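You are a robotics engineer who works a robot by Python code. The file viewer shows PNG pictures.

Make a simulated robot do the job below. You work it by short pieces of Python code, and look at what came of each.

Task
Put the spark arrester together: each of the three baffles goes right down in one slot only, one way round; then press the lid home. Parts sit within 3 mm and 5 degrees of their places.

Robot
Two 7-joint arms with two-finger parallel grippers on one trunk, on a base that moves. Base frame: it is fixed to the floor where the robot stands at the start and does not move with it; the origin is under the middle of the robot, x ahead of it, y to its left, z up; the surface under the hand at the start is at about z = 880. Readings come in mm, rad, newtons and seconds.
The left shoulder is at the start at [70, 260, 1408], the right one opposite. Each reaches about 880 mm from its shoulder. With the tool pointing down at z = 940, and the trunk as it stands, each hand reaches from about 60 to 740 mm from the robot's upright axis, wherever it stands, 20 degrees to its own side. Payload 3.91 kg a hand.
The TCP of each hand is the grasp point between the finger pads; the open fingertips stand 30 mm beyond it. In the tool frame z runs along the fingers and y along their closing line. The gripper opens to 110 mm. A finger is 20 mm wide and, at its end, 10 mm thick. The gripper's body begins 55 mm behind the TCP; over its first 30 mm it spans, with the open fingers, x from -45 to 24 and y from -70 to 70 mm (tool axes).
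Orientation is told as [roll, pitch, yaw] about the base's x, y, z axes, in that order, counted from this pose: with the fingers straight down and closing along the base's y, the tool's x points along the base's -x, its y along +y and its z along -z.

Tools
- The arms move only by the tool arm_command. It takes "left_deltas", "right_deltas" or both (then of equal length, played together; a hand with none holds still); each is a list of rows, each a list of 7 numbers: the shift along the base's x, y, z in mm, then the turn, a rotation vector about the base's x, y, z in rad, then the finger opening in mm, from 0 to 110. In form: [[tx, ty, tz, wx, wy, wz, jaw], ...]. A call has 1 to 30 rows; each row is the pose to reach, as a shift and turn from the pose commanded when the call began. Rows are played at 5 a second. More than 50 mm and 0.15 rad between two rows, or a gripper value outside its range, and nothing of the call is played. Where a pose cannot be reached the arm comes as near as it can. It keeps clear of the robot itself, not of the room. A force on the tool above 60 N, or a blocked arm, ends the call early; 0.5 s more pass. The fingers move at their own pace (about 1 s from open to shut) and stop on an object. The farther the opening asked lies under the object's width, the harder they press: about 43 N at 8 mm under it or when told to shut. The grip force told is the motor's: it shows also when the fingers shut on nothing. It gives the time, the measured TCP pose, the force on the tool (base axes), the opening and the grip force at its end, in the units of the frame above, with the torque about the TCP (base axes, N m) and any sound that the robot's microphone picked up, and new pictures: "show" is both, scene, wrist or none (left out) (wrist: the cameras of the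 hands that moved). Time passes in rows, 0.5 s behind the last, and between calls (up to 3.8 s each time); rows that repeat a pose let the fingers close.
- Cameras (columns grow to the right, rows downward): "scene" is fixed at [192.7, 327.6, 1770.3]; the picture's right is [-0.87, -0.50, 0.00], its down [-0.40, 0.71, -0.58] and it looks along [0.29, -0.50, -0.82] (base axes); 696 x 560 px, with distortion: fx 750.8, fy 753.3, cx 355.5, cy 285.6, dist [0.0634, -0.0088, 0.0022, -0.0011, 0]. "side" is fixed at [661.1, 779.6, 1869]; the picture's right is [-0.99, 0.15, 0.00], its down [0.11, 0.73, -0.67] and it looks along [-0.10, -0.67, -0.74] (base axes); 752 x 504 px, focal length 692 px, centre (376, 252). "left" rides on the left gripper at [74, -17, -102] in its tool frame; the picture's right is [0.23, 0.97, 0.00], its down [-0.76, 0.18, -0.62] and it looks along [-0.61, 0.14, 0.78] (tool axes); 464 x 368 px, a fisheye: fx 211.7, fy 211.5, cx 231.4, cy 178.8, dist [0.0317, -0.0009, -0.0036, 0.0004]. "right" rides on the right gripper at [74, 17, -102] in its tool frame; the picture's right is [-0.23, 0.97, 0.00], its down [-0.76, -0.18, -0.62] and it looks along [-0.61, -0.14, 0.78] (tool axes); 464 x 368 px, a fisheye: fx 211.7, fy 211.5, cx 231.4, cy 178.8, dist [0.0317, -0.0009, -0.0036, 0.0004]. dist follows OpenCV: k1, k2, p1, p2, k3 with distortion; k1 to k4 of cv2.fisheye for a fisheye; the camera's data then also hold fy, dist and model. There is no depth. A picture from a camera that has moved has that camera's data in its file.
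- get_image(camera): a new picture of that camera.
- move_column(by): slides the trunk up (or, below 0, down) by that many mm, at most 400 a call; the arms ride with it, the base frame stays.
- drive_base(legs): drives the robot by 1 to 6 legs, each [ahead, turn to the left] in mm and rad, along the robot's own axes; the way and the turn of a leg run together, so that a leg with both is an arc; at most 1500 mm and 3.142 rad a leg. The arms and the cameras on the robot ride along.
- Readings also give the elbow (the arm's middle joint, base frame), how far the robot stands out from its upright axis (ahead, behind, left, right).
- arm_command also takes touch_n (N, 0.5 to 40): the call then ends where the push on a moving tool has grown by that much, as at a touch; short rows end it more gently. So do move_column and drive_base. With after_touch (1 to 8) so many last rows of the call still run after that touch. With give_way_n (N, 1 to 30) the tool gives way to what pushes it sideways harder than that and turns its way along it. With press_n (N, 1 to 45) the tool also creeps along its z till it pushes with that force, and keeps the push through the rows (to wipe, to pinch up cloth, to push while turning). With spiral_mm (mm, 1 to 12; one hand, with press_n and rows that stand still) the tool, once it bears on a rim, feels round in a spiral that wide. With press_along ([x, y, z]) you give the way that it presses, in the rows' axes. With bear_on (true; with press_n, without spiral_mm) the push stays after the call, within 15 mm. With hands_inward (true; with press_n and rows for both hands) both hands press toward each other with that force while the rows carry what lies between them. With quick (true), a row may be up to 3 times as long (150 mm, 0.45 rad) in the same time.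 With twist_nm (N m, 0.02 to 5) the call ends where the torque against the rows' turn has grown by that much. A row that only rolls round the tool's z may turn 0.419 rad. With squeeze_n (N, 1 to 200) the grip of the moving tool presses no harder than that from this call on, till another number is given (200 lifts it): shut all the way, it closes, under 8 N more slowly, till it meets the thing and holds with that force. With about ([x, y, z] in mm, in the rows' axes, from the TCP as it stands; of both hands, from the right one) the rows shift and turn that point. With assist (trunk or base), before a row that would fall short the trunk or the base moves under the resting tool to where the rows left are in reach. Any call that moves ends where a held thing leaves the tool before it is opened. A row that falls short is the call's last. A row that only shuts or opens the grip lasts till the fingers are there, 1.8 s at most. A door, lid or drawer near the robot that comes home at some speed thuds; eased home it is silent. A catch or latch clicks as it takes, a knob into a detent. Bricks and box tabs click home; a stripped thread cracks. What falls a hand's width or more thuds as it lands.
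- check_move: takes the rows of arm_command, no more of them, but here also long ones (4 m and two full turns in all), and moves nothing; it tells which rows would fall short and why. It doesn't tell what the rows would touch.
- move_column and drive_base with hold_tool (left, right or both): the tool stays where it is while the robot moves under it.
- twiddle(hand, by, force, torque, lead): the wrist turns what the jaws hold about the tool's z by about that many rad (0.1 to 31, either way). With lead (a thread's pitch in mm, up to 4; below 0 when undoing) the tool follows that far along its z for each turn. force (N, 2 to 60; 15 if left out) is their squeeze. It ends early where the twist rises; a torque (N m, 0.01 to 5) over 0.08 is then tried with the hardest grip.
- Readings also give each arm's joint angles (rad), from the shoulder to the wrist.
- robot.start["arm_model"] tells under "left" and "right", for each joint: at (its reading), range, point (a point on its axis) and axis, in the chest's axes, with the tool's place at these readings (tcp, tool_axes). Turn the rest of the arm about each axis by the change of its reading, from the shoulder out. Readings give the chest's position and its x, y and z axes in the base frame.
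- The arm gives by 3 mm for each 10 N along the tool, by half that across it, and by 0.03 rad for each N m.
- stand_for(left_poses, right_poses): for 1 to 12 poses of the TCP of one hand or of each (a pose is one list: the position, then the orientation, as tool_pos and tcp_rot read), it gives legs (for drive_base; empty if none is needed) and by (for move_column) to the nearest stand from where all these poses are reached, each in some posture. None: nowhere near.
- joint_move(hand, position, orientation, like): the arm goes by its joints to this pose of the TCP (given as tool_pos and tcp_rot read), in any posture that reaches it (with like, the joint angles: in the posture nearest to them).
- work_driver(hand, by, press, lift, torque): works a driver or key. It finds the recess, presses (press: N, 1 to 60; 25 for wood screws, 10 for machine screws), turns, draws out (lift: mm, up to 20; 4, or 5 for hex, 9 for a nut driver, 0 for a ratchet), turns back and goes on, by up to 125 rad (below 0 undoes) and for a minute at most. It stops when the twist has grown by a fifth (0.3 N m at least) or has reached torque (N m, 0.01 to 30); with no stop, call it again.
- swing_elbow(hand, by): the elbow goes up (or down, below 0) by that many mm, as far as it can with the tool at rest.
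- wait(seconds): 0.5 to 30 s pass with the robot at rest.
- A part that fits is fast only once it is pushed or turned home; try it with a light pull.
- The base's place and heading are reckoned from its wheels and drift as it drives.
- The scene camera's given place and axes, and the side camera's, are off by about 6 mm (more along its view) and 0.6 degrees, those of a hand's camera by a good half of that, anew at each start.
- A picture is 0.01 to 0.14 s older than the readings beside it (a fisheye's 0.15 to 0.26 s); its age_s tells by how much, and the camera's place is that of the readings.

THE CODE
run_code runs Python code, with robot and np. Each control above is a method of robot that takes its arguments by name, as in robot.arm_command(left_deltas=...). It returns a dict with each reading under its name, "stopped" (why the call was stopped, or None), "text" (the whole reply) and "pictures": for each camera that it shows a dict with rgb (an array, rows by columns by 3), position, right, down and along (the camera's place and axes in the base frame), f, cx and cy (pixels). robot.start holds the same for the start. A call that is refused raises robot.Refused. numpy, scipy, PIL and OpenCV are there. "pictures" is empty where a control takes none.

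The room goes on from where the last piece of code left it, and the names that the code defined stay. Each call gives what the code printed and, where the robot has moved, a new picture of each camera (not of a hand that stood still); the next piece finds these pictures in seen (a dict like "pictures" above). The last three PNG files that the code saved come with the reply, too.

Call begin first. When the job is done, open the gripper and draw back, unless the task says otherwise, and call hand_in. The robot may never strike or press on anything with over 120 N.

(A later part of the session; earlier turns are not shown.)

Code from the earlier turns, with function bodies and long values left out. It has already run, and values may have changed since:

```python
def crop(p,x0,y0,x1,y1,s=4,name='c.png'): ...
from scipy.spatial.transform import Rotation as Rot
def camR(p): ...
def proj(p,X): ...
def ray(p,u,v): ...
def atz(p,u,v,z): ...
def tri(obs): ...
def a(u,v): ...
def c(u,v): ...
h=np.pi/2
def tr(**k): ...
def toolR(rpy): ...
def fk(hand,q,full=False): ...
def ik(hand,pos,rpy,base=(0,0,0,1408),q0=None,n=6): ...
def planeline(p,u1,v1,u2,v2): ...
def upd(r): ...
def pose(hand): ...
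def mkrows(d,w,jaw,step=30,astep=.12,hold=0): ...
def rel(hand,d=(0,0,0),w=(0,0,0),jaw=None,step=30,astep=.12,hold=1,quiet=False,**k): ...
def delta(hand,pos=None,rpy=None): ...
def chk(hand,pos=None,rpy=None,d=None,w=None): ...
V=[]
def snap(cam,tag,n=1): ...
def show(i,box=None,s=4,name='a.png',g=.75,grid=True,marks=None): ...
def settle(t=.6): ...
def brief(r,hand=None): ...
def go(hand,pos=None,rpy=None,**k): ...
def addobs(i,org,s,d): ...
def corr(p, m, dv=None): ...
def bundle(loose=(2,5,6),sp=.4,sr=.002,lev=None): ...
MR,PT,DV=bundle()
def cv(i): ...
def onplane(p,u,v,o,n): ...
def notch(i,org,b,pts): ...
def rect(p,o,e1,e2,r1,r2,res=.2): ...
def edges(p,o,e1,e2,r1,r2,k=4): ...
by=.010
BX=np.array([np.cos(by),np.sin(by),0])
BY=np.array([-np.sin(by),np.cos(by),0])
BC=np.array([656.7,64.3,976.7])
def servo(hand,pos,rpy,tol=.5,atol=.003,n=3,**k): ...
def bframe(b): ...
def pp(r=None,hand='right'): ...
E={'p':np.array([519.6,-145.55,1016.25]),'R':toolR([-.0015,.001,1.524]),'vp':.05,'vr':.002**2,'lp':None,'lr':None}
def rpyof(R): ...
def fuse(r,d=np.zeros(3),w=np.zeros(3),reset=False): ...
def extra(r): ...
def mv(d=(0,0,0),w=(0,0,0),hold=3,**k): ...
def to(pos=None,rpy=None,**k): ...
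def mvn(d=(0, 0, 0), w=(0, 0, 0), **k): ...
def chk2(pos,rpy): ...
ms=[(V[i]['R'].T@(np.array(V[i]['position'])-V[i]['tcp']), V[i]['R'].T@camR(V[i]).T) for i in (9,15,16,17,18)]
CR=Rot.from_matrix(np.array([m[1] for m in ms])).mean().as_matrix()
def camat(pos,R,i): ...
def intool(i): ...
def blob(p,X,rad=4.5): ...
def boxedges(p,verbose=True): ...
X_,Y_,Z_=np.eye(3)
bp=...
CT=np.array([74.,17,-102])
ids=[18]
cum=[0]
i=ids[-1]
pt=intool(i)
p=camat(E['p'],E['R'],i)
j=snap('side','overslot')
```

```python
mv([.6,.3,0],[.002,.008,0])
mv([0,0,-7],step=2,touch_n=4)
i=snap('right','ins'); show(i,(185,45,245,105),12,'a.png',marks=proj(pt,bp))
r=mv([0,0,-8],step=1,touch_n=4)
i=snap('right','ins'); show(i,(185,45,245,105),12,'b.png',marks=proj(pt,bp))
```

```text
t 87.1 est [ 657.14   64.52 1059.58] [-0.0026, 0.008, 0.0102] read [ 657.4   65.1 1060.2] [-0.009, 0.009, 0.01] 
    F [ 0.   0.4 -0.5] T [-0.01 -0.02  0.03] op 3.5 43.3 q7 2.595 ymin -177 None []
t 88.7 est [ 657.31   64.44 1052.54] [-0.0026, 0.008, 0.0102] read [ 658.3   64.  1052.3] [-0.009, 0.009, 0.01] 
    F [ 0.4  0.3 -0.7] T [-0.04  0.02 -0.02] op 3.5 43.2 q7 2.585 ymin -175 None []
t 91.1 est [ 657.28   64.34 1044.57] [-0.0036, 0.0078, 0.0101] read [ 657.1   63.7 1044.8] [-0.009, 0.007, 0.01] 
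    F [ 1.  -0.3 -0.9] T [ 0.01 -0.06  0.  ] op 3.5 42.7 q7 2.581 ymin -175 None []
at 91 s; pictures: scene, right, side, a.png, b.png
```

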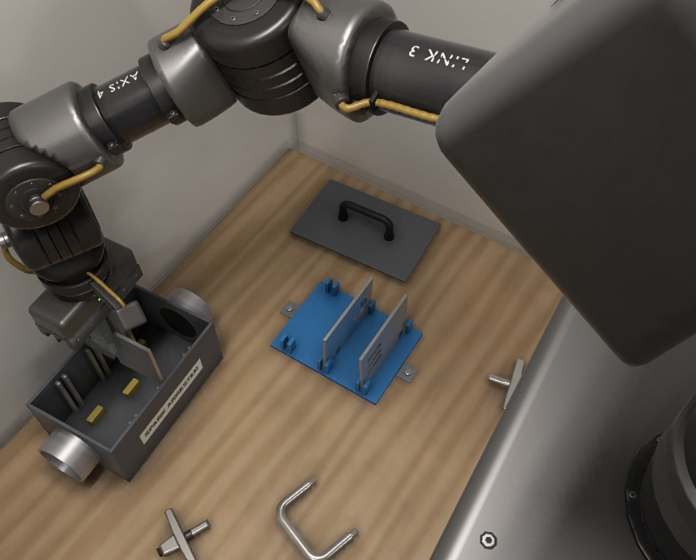

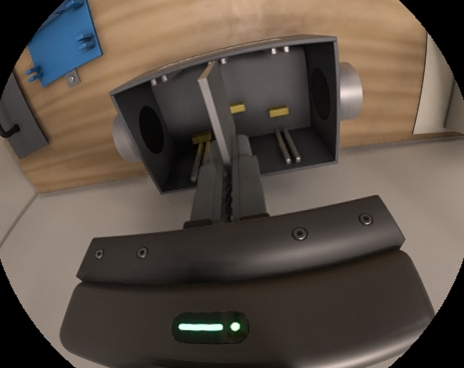

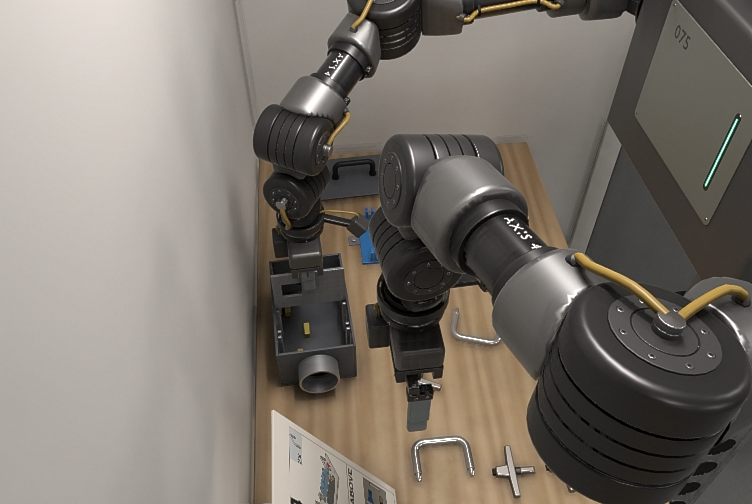

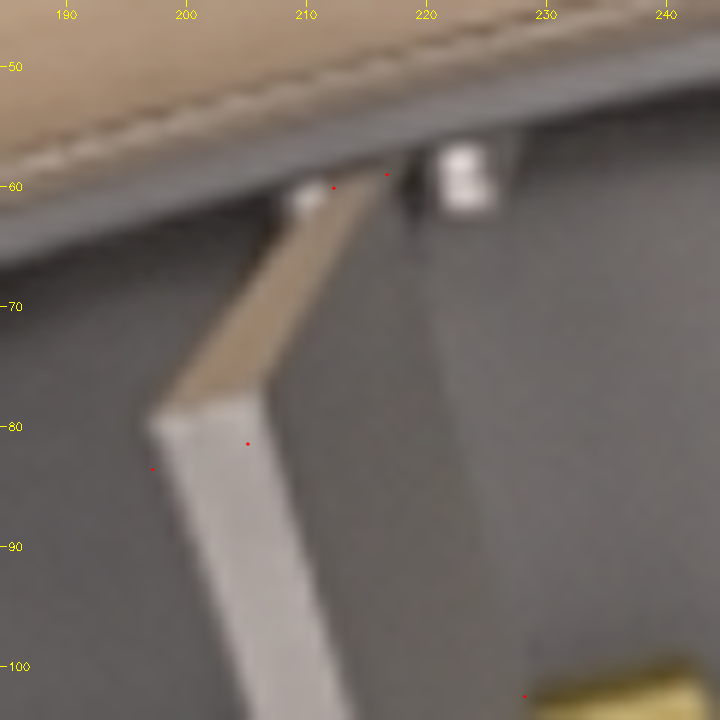

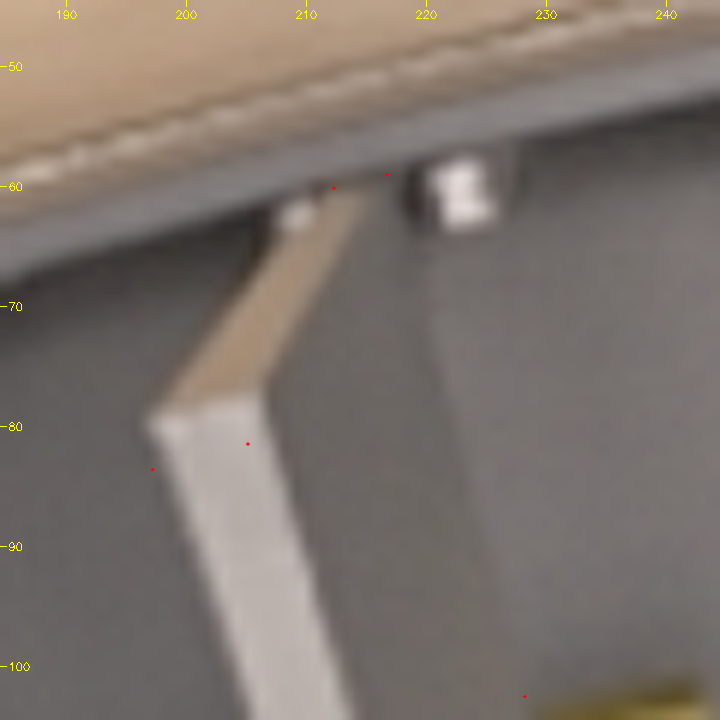

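```python
mv([.6,0,0],[.004,0,0])
r=mv([0,0,-14],step=1.5,touch_n=6)
i=snap('right','ins'); show(i,(185,45,245,105),12,'a.png',marks=proj(pt,bp))
j=snap('side','ins'); show(j,(258,250,360,370),8,'b.png')
```

```text
t 92.0 est [ 658.03   64.35 1044.64] [0.0003, 0.0081, 0.0104] read [ 659.1   64.4 1045.1] [0.0, 0.01, 0.012] 
    F [ 0.4  0.2 -1.2] T [-0.02 -0.02 -0.03] op 3.5 43.2 q7 2.569 ymin -175 None []
t 94.8 est [ 657.94   64.41 1030.81] [0.0003, 0.0081, 0.0104] read [ 657.3   64.9 1032.1] [0.0, 0.011, 0.012] 
    F [ 0.8 -0.3 -1.3] T [-0.01 -0.01 -0.01] op 3.5 42.8 q7 2.555 ymin -172 None []
at 95 s; pictures: scene, right, side, a.png, b.png
```

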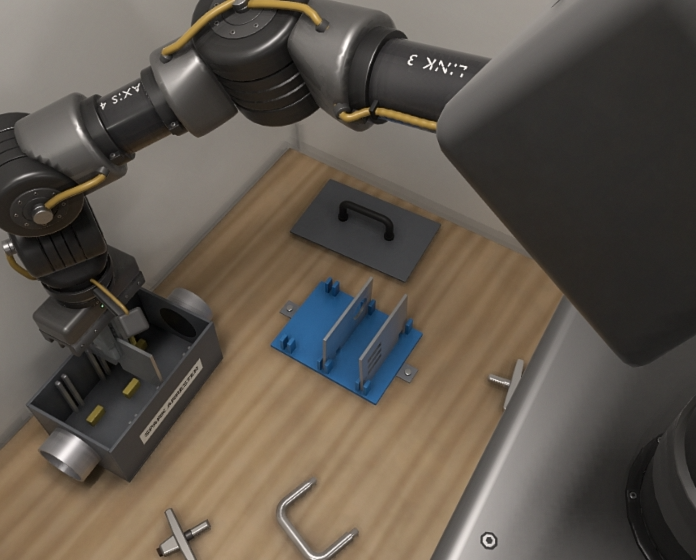

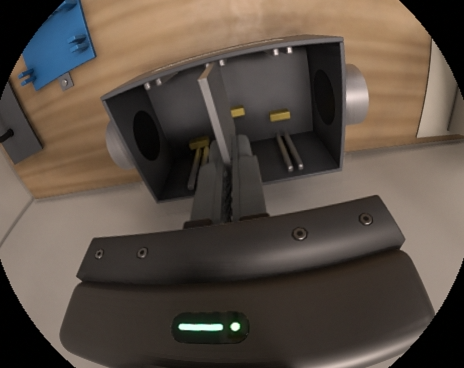

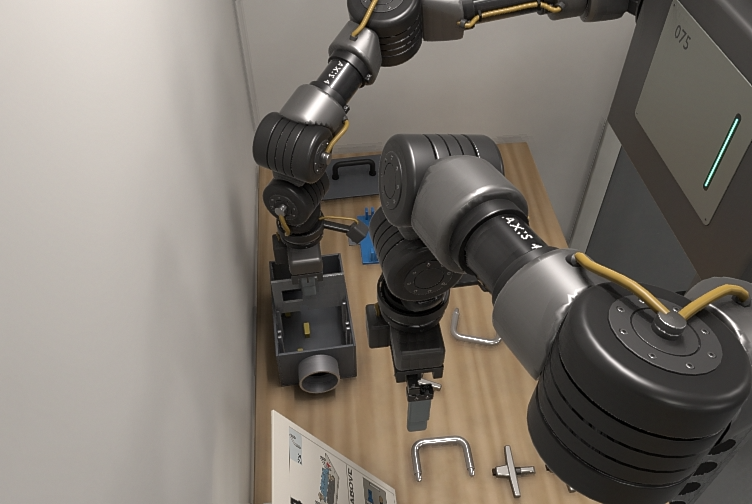

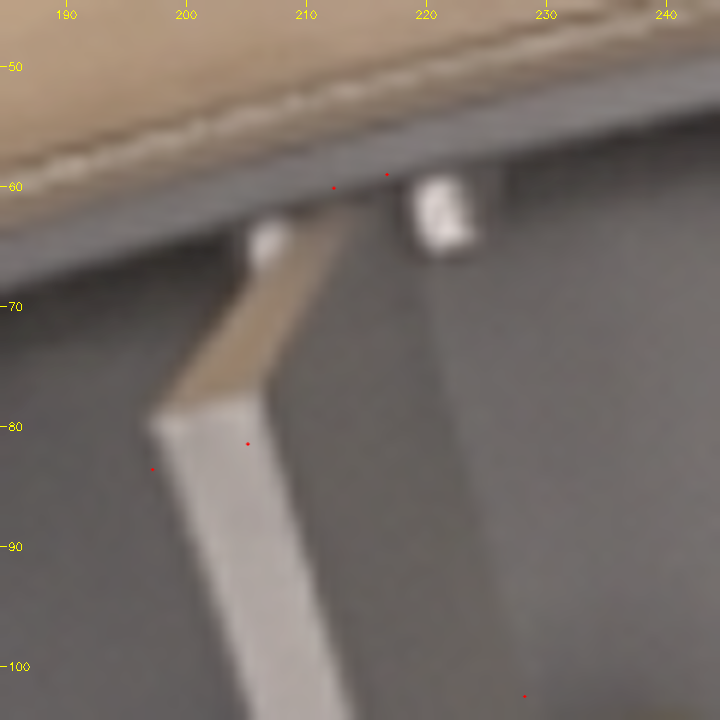

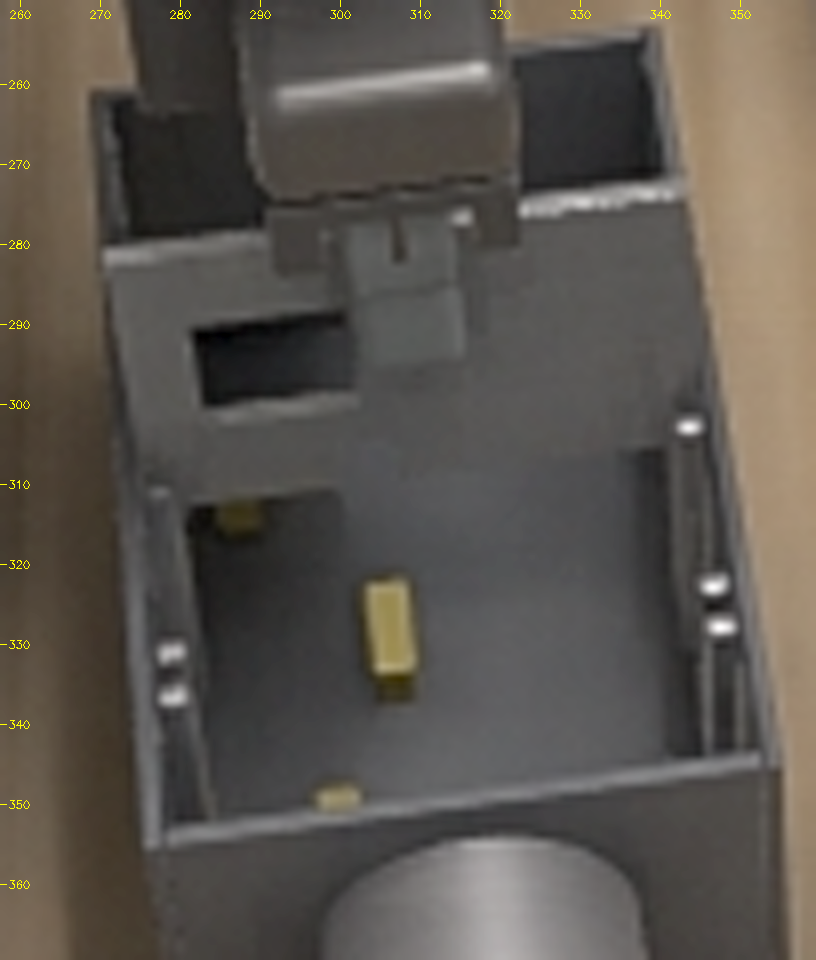

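```python
for i,org,pts in [(12,(100,0),[(835,519),(802,172)]),(10,(100,0),[(394,772),(668,722)]),(11,(100,0),[(349,646),(134,98)])]:
    for u,v in pts:
        p=cv(i); uu,vv=org[0]+(u+.5)/4-.5,org[1]+(v+.5)/4-.5
        X=atz(p,uu,vv,890); s_=np.sign((X-BC)@BY); Xp=onplane(p,uu,vv,BC+s_*95.8*BY,BY); print(i,'floor corner x',round((Xp-BC)@BX,1),'z',round(Xp[2],1))
r=mv([0,0,-42],step=3,touch_n=6)
if not r['stopped']: r=mv([0,0,-30],step=1.5,touch_n=6)
pp(settle(.6))
i=snap('right','ins'); show(i,(100,20,360,240),4,'a.png')
j=snap('side','ins'); show(j,(258,250,360,370),8,'b.png')
```

```text
12 floor corner x 64.6 z 884.1
12 floor corner x -48.7 z 890.6
10 floor corner x 58.6 z 891.5
10 floor corner x -50.6 z 892.0
11 floor corner x 59.2 z 891.7
11 floor corner x 61.3 z 883.7
t 98.4 est [657.99  64.43 988.76] [0.0003, 0.0081, 0.0104] read [658.3  64.5 988.4] [0.001, 0.011, 0.012] 
    F [-0.3  0.7 -0.2] T [ 0.    0.04 -0.02] op 3.5 43.0 q7 2.492 ymin -162 None []
t 102.9 est [658.9   63.11 965.27] [0.0, 0.0081, 0.0105] read [658.9  63.1 965.3] [-0.002, 0.008, 0.011] 
    F [-0.2 -0.3 -0.6] T [-0.01  0.01  0.01] op 3.5 43.1 q7 2.457 ymin -154 stopped in row 20 (right hand): the force on the tool changed by as much as was asked; the commanded pose now lies on the row's line, as far along as the tool got ["stopped in row 20 (right hand): the force on the tool changed by as much as was asked; the commanded pose now lies on the row's line, as far along as the tool got"]
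t 103.5 [657.9  63.6 966.9] [-0.002, 0.008, 0.011] F [ 0.2  0.5 -0.8] T [0.03 0.03 0.  ] op 3.5 chest [68.3, 187.6, 1431.8] None
at 103 s; pictures: scene, right, side, a.png, b.png
```

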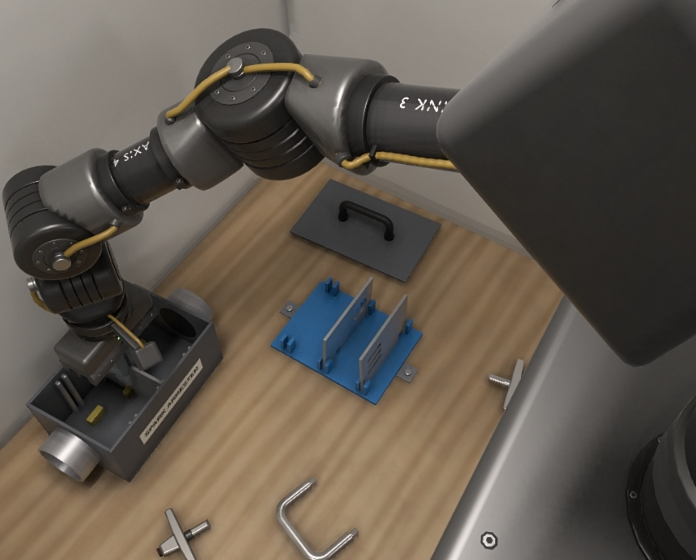

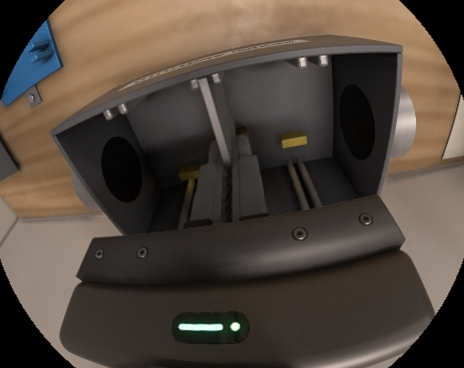

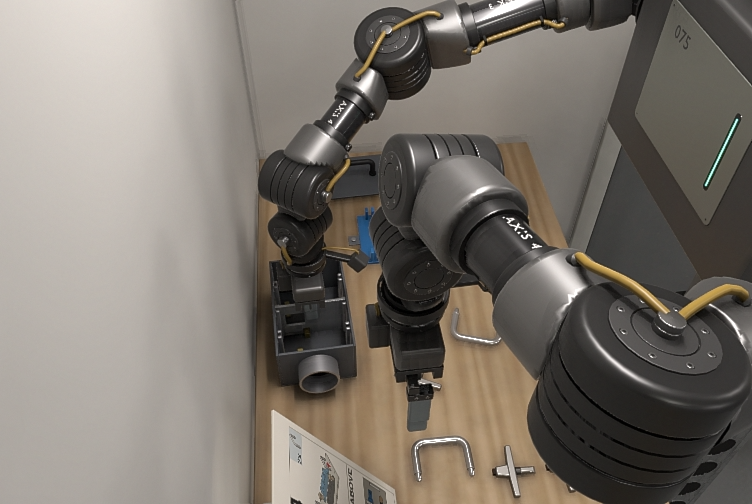

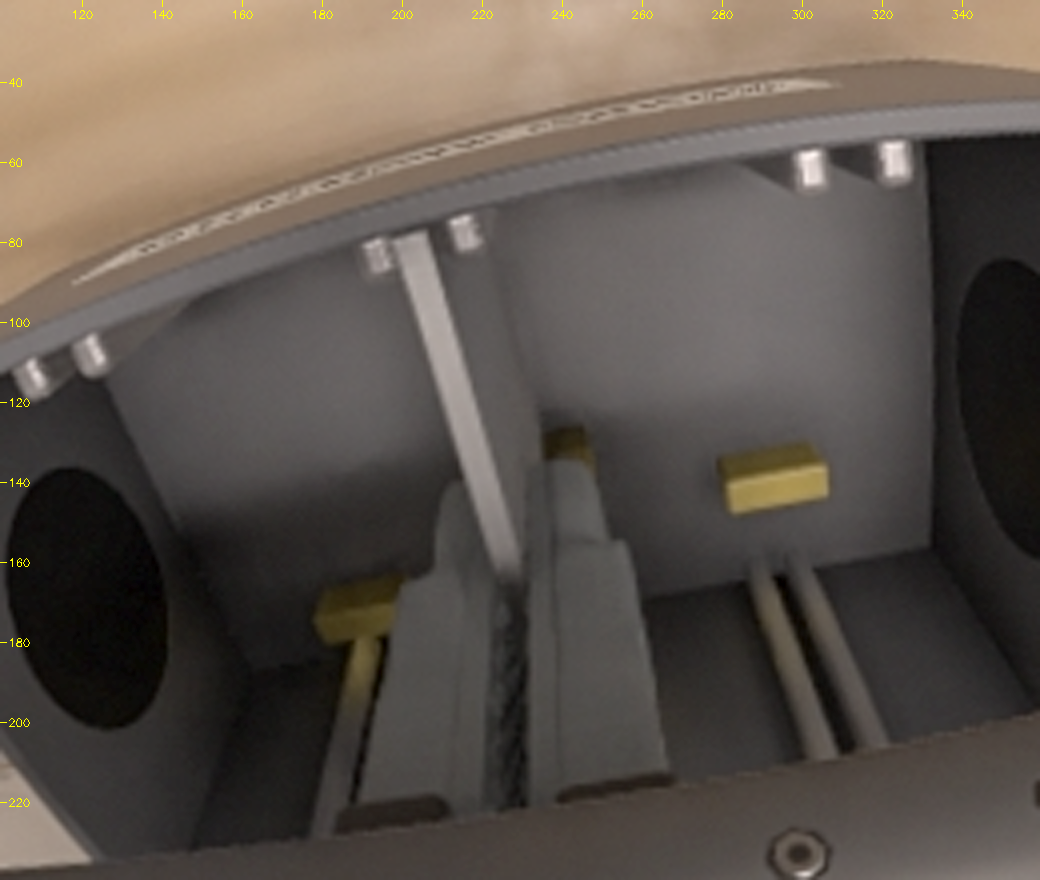

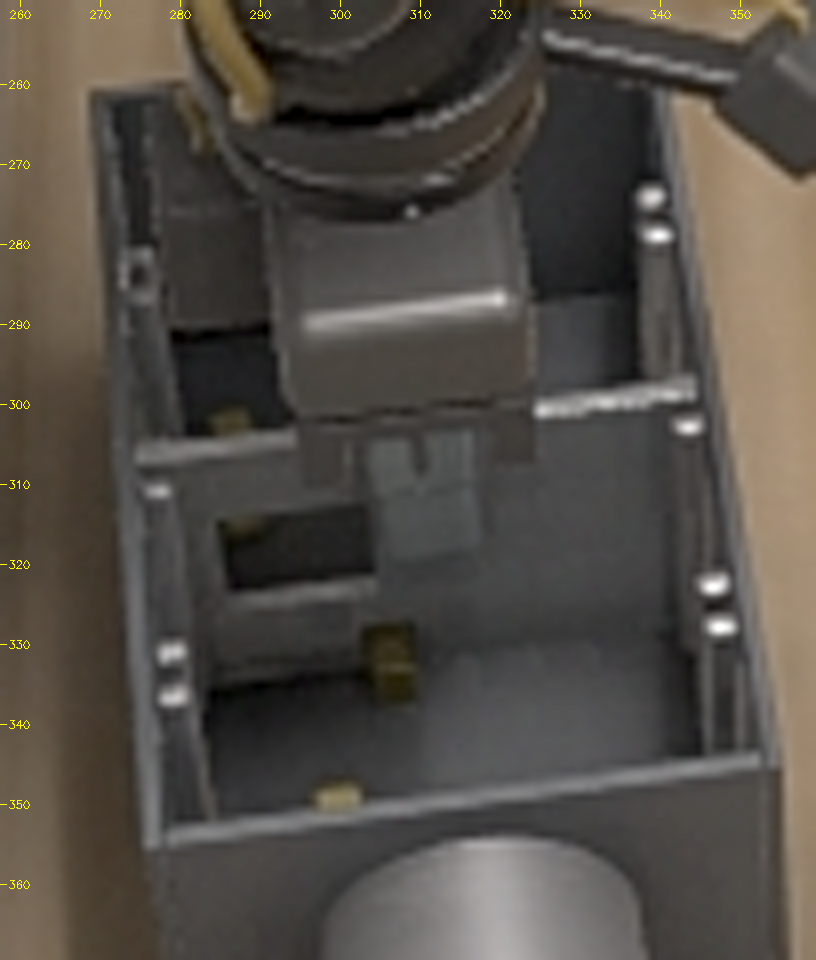

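```python
E['p']=np.array([658.2,63.9,966.3])
mvn([0,0,-2],step=1)
mvn(jaw=24,hold=4)
mv([0,0,65],step=10,touch_n=8)
settle(); i=snap('right','F in'); p=camat(E['p'],E['R'],i)
show(i,(100,20,360,240),4,'a.png',marks=proj(p,[PT[k] for k in PT if k[0] in 'CKnf']))
j=snap('side','ins'); show(j,(258,250,360,370),8,'b.png')
```

```text
t 104.5 est [657.7   64.95 964.  ] [0.0, 0.0081, 0.0105] read [657.2  66.  963.7] [-0.002, 0.008, 0.011] 
    F [-0.2 -0.1 -0.9] T [-0.02  0.   -0.02] op 3.5 42.8 q7 2.457 ymin -154 None []
t 106.1 est [658.2  63.9 964.3] [0.0, 0.0081, 0.0105] read [657.4  66.1 963.5] [-0.002, 0.008, 0.011] 
    F [-0.1  1.1 -0.2] T [-0.01 -0.01  0.01] op 24.3 0.2 q7 2.456 ymin -153 None []
t 109.5 est [ 658.2    64.   1029.35] [0.0, 0.0081, 0.0105] read [ 658.2   64.1 1029.4] [-0.002, 0.008, 0.011] 
    F [1.1 0.1 0.5] T [ 0.01  0.   -0.04] op 24.3 0.0 q7 2.534 ymin -172 None []
at 110 s; pictures: scene, right, side, a.png, b.png
```

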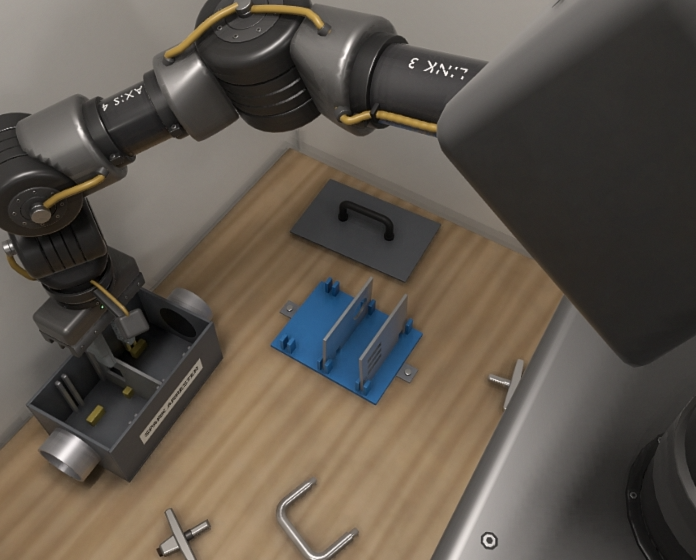

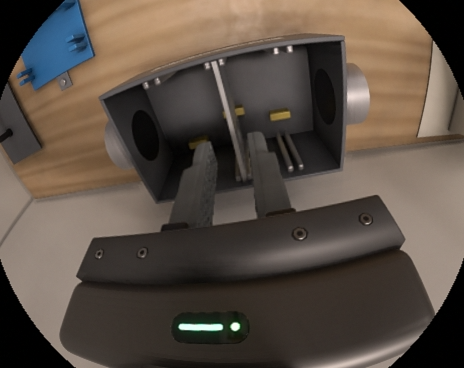

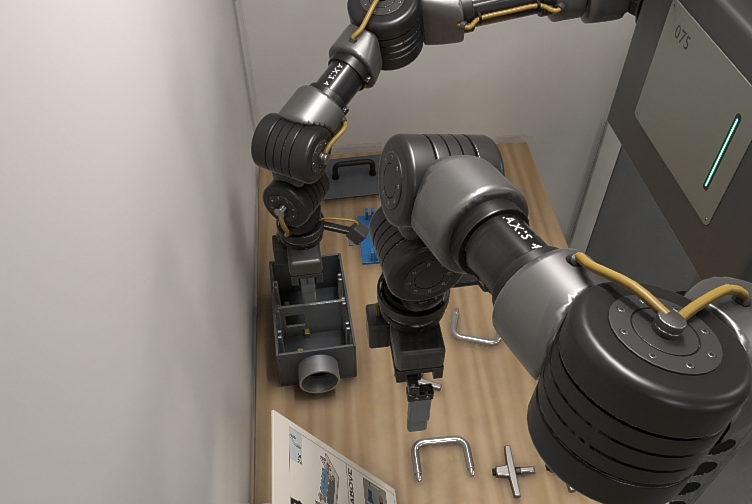

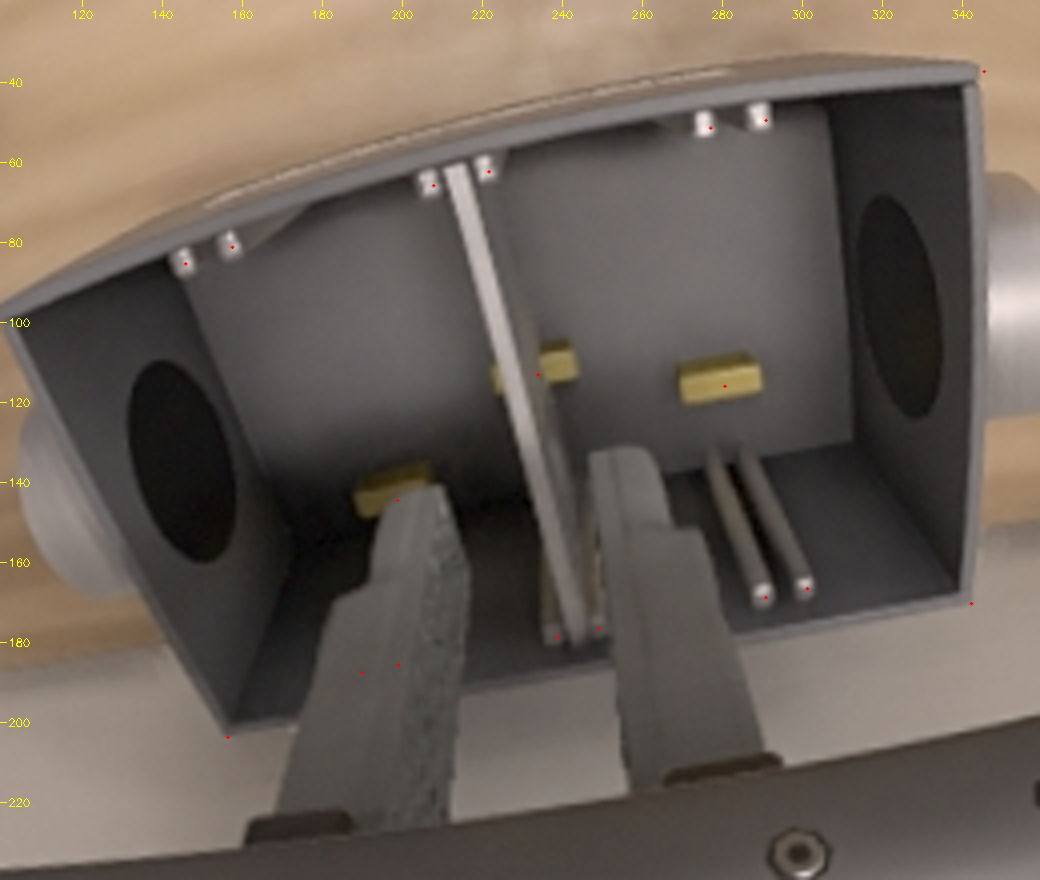

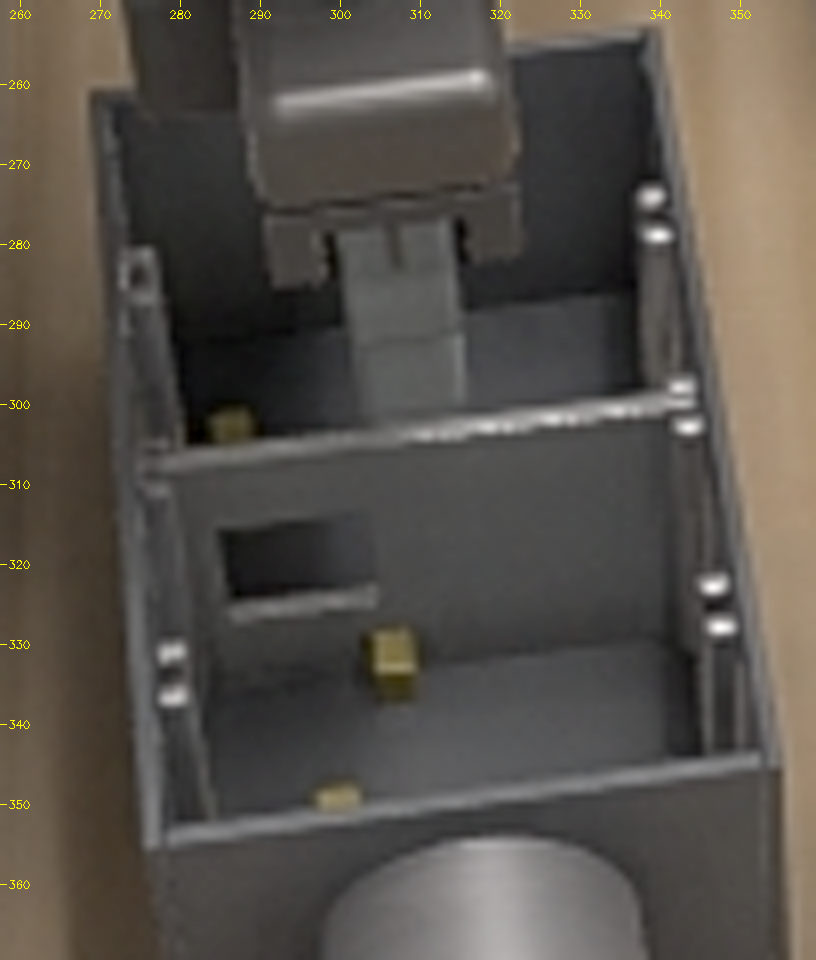

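```python
oM,eM,nM,yM=bframe('M'); gM=oM+3*nM; print(gM)
to([560,-60,1035],[0,0,.9],jaw=36,hold=0)
r=to([490,-120,1020],[0,0,h+yM],hold=1); print(r['right_elbow'])
```

```text
[ 461.68 -142.63  968.05]
t 112.2 est [ 560.45  -59.2  1034.43] [0.0006, 0.0006, 0.9015] read [ 560.8  -58.6 1034. ] [0.002, 0.002, 0.905] 
    F [-0.5  1.5 -0.4] T [ 0.02  0.   -0.01] op 36.3 0.0 q7 1.85 ymin -321 None []
t 114.2 est [ 489.57 -120.05 1020.48] [0.0, 0.0003, 1.5249] read [ 489.1 -120.1 1021. ] [0.0, 0.001, 1.524] 
    F [-0.4 -0.6  0. ] T [ 0.   -0.02 -0.01] op 36.3 0.1 q7 1.239 ymin -386 None []
[430.3, -311.3, 1408.8]
at 114 s; pictures: scene, right, side
```

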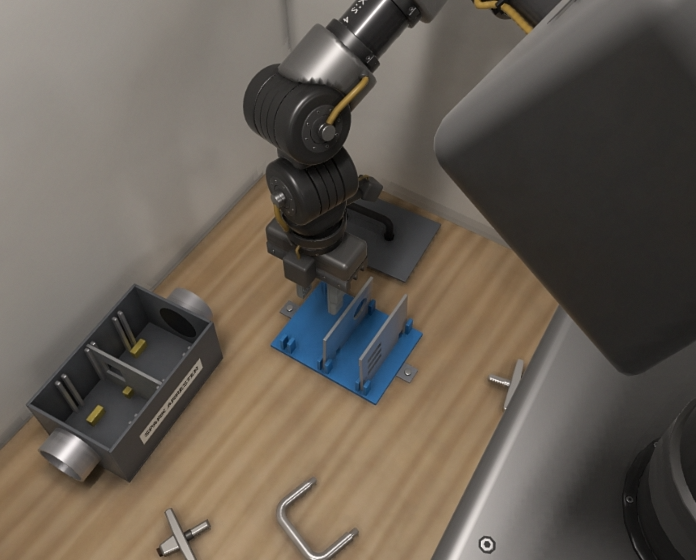

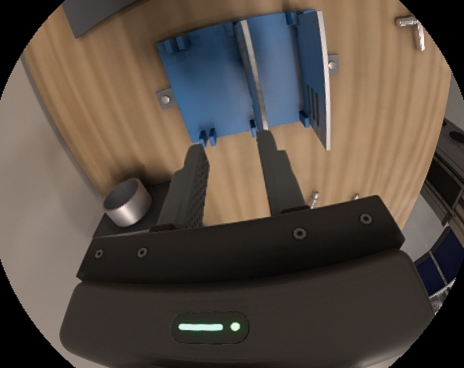

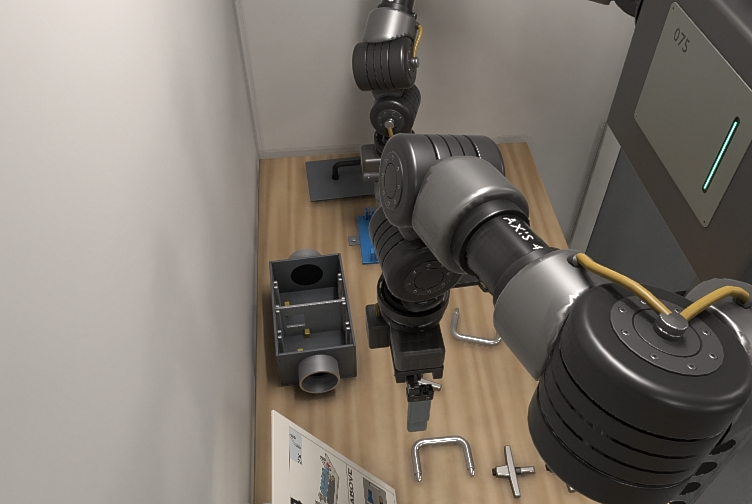

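```python
r=upd(robot.swing_elbow(hand='right',by=35)); brief(r,'right'); fuse(r)
r=to([gM[0],gM[1]-.3,1012],[0,0,h+yM]); print(r['right_elbow'])
r=to([gM[0],gM[1]-.3,985],[0,0,h+yM],step=10,touch_n=6)
r=to([gM[0],gM[1]-.3,958],[0,0,h+yM],step=10,touch_n=6); print(r['right_elbow'])
settle(); i=snap('right','atM'); pt=intool(i); print(i)
print('top face y',edges(pt,[0,0,-10.2],Y_,X_,(-8,8),(40,55),2),edges(pt,[0,0,-10.2],Y_,X_,(-8,8),(18,28),2),'top end x',edges(pt,[0,0,-10.2],X_,Y_,(54,63),(2,4),1))
show(i,(120,0,360,240),4,'a.png',marks=proj(pt,bp))
```

```text
right pos [ 489.6 -118.7 1020.5] rot [0.0, 0.001, 1.522] F [ 0.7 -0.8 -0.1] T [-0.02 -0.01 -0.03] op 36.3 0.1 
   q [ 1.67  0.66 -2.36  2.   -0.86 -0.21  1.27] el [ 446.2 -292.6 1442.5]
   t 115.1 stopped None chest [70.1, 189.2, 1431.7] ymin -366 []
t 116.3 est [ 461.58 -143.05 1011.95] [0.0, 0.0, 1.5254] read [ 461.3 -143.4 1011.8] [0.0, 0.001, 1.522] 
    F [-0.3  0.2  1.4] T [0.   0.02 0.  ] op 36.3 0.0 q7 1.23 ymin -404 None []
[414.3, -327.7, 1416.8]
t 118.9 est [ 462.09 -142.94  984.96] [0.0, 0.0, 1.5254] read [ 463.5 -143.   984.8] [0.0, 0.001, 1.522] 
    F [-0.1  0.3 -0.3] T [0.02 0.03 0.  ] op 36.3 0.1 q7 1.173 ymin -406 None []
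t 120.8 est [ 461.47 -143.25  958.1 ] [0.0, 0.0, 1.5254] read [ 460.6 -144.6  958.5] [0.0, 0.001, 1.522] 
    F [ 0.6 -0.7  0. ] T [0.   0.02 0.01] op 36.3 0.1 q7 1.121 ymin -405 None []
[408.3, -331.0, 1362.4]
34
top face y [(2.1, 59), (6.35, 32)] [(-1.7, 75), (7.35, 38)] top end x [(62.5, 19)]
at 121 s; pictures: scene, right, side, a.png
```

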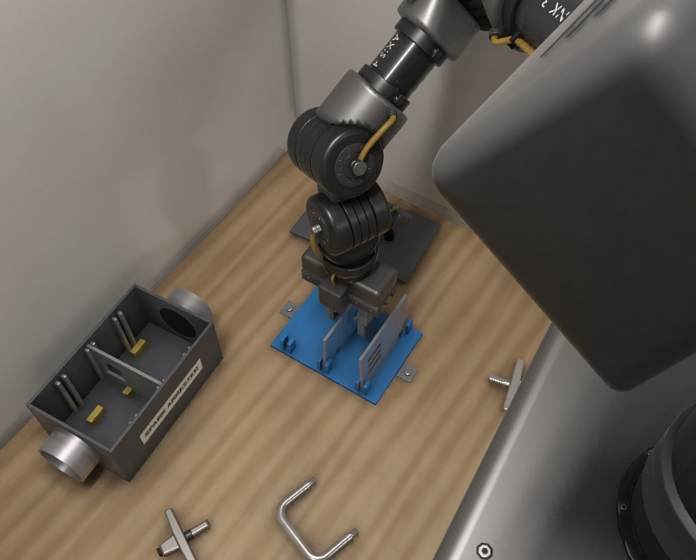

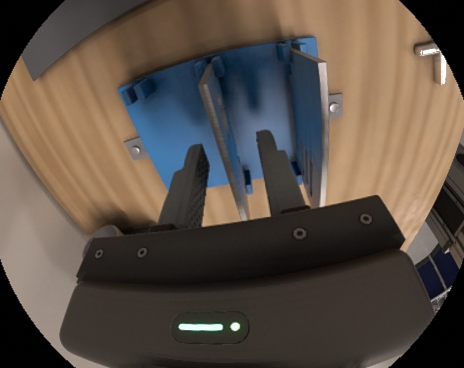

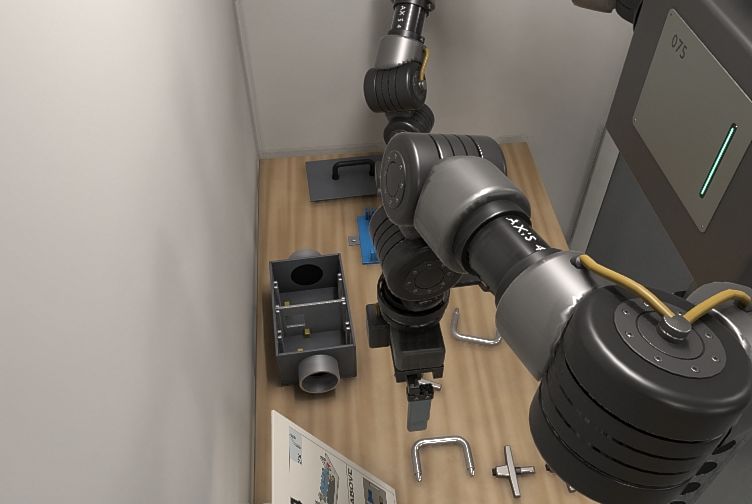

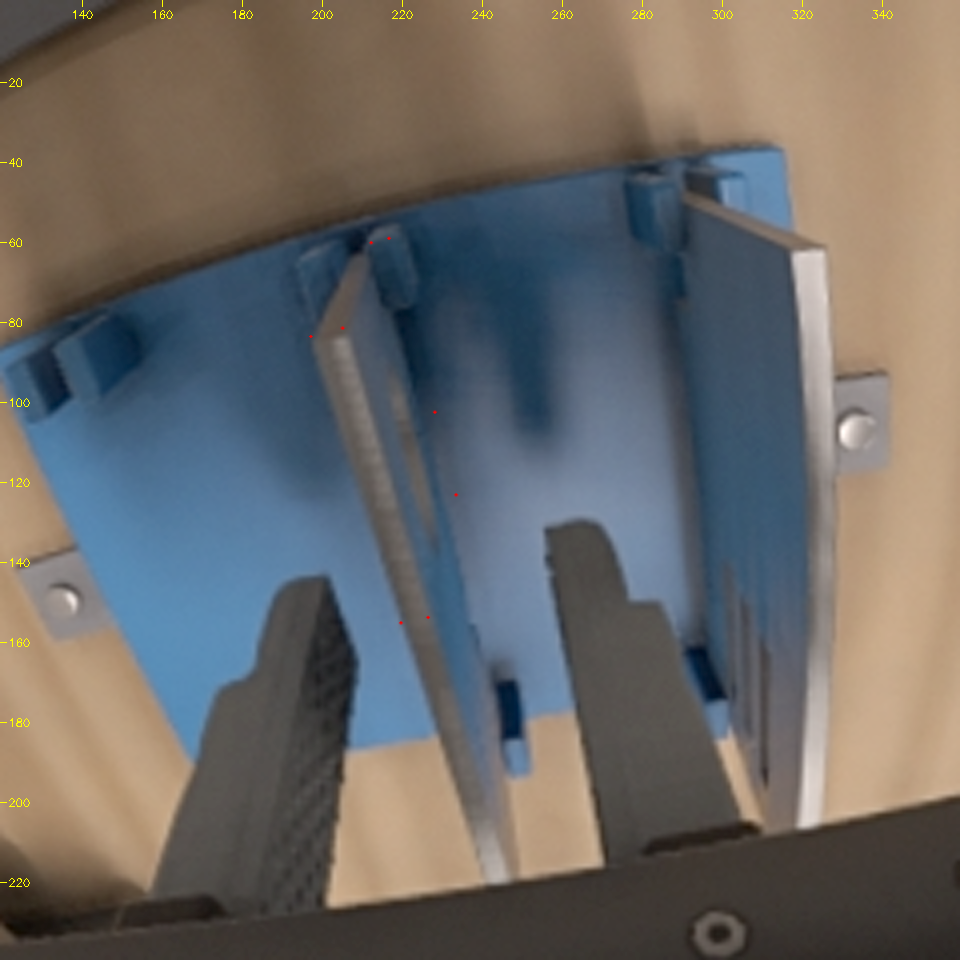

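```python
mv(1.2*nM+2*eM)
mv(jaw=14,hold=2)
mvn(jaw=0,hold=5)
pp(settle(1)); i=snap('right','gripM'); print(i)
show(i,(185,45,245,105),12,'a.png',marks=proj(pt,bp))
```

```text
t 122.2 est [ 462.73 -141.58  958.12] [0.0, 0.0, 1.5254] read [ 462.6 -142.9  958.2] [0.0, 0.001, 1.522] 
    F [0.  0.1 0.4] T [-0.01  0.01  0.  ] op 36.3 0.1 q7 1.126 ymin -403 None []
t 123.4 est [ 462.73 -141.58  958.12] [0.0, 0.0, 1.5254] read [ 462.8 -142.9  958. ] [0.0, 0.001, 1.522] 
    F [0.9 0.7 0.1] T [ 0.01 -0.02 -0.01] op 14.2 0.1 q7 1.126 ymin -403 None []
t 125.0 est [ 462.76 -141.48  958.04] [-0.0004, 0.0002, 1.5251] read [ 462.9 -140.9  957.6] [-0.002, 0.001, 1.524] 
    F [ 1.  -0.1  0.7] T [ 0.01 -0.03  0.05] op 3.2 42.5 q7 1.122 ymin -403 None []
t 126.0 [ 462.9 -140.9  957.6] [-0.002, 0.001, 1.524] F [ 1.8 -0.6  0.9] T [-0.01 -0.08  0.09] op 3.2 chest [69.9, 189.4, 1420.0] None
35
at 126 s; pictures: scene, right, side, a.png
```

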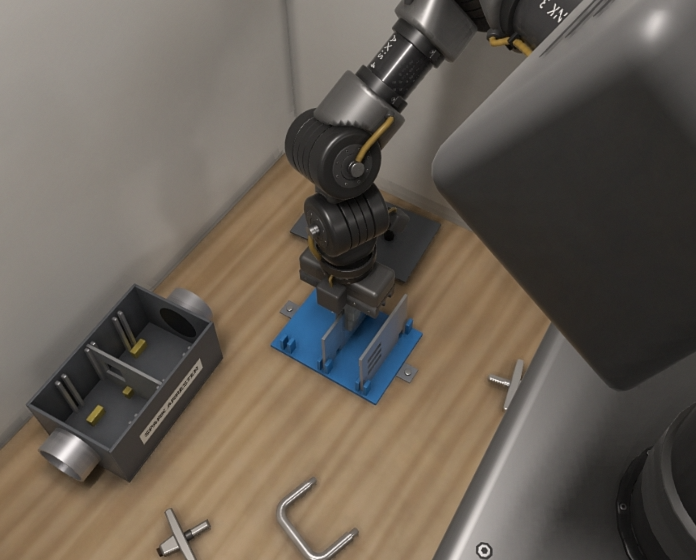

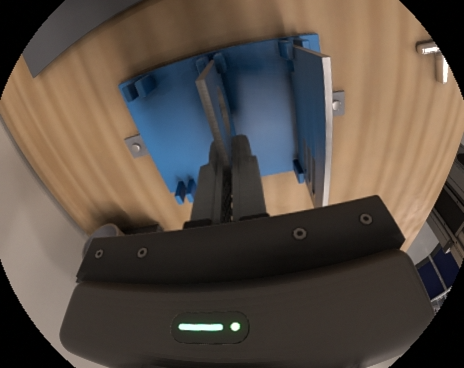

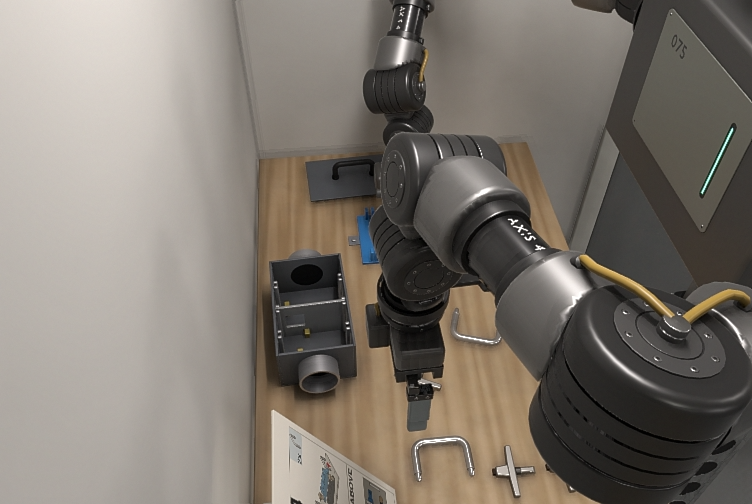

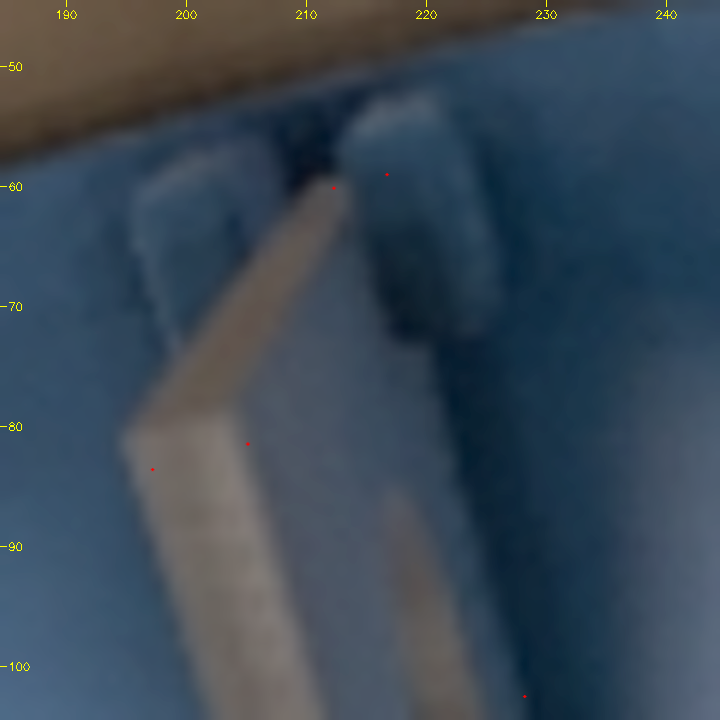

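```python
mvn(.8*nM)
mvn([0,0,6],step=3,touch_n=10)
mv([0,0,30],step=6,touch_n=10)
i=snap('right','liftM'); show(i,(185,45,245,105),12,'a.png',marks=proj(pt,bp))
to([475,-130,1050],hold=0); to([500,-110,1080],hold=1)
S3=np.mean([PT[k] for k in('n3a','n3b','f3a','f3b')],0); S1=np.mean([PT[k] for k in('n1a','n1b','f1a','f1b')],0); print(S1,S3)
if chk2([S3[0]+1,S3[1],1075],[0,0.004,by]):
    to([S3[0]+1,S3[1],1075],[0,0.004,by],step=20,astep=.1,hold=5)
    mv([0,0,-8]); mv([0,0,-7],hold=5)
    i=snap('right','overslot'); p=camat(E['p'],E['R'],i); print(i)
    print('top face y',edges(pt:=intool(i),[0,0,-10.2],Y_,X_,(-5,5),(40,55),2),edges(pt,[0,0,-10.2],Y_,X_,(-5,5),(18,28),2),'top end x',edges(pt,[0,0,-10.2],X_,Y_,(54,63),(-1,1),1))
    show(i,(185,45,245,105),14,'b.png',marks=proj(pt,bp))
    j=snap('side','overslot'); show(j,(258,250,360,370),8,'c.png')
```

```text
t 126.9 est [ 463.47 -141.54  958.11] [0.0, 0.0002, 1.5246] read [ 463.1 -141.1  958.1] [0.0, 0.001, 1.522] 
    F [-0.1  0.1 -0.5] T [ 0.05 -0.01  0.03] op 3.2 43.2 q7 1.124 ymin -403 None []
t 128.1 est [ 463.65 -141.38  964.13] [0.0, 0.0, 1.5254] read [ 464.3 -140.1  964.2] [0.0, 0.001, 1.522] 
    F [-0.7  0.3 -1. ] T [ 0.   -0.03  0.02] op 3.2 43.3 q7 1.136 ymin -403 None []
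t 130.1 est [ 463.59 -141.36  994.23] [0.0004, 0.0002, 1.5242] read [ 463.9 -140.1  994.8] [0.002, 0.001, 1.52] 
    F [ 0.   0.4 -0.7] T [-0.01 -0.01 -0.01] op 3.2 42.8 q7 1.192 ymin -407 None []
t 131.0 est [ 474.93 -129.86 1049.62] [0.0007, 0.0004, 1.5238] read [ 474.6 -129.2 1047.9] [0.002, 0.001, 1.522] 
    F [ 0.3  0.6 -0.7] T [-0.02 -0.04  0.01] op 3.2 43.0 q7 1.29 ymin -404 None []
t 132.0 est [ 499.84 -110.07 1079.91] [0.0006, 0.0005, 1.5235] read [ 499.1 -110.4 1079.5] [0.0, 0.001, 1.522] 
    F [-0.6  0.7 -1.4] T [-0.01  0.01 -0.04] op 3.2 42.5 q7 1.34 ymin -386 None []
[657.25  12.14 967.96] [656.05 116.59 967.94]
every row is in reach
t 136.2 est [ 656.73  117.23 1075.28] [0.0014, 0.0026, 0.0109] read [ 656.6  117.5 1075.4] [0.003, 0.001, 0.012] 
    F [-0.3 -0.2 -0.7] T [0.01 0.02 0.01] op 3.2 42.9 q7 2.69 ymin -139 None []
t 137.1 est [ 657.22  117.51 1067.83] [0.0026, 0.0021, 0.0113] read [ 657.9  117.9 1068.6] [0.005, 0.001, 0.012] 
    F [-0.4 -0.2 -1. ] T [-0.01  0.   -0.01] op 3.2 43.2 q7 2.677 ymin -139 None []
t 138.4 est [ 657.36  117.42 1060.61] [0.0026, 0.0021, 0.0113] read [ 657.7  117.2 1060.1] [0.005, 0.001, 0.012] 
    F [-0.3 -1.  -0.5] T [ 0.02  0.04 -0.01] op 3.2 42.9 q7 2.672 ymin -139 None []
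37
top face y [(-2.25, 166), (1.65, 132)] [(-2.25, 87), (1.65, 62)] top end x [(59.65, 89)]
at 138 s; pictures: scene, right, side, a.png, b.png, c.png
```

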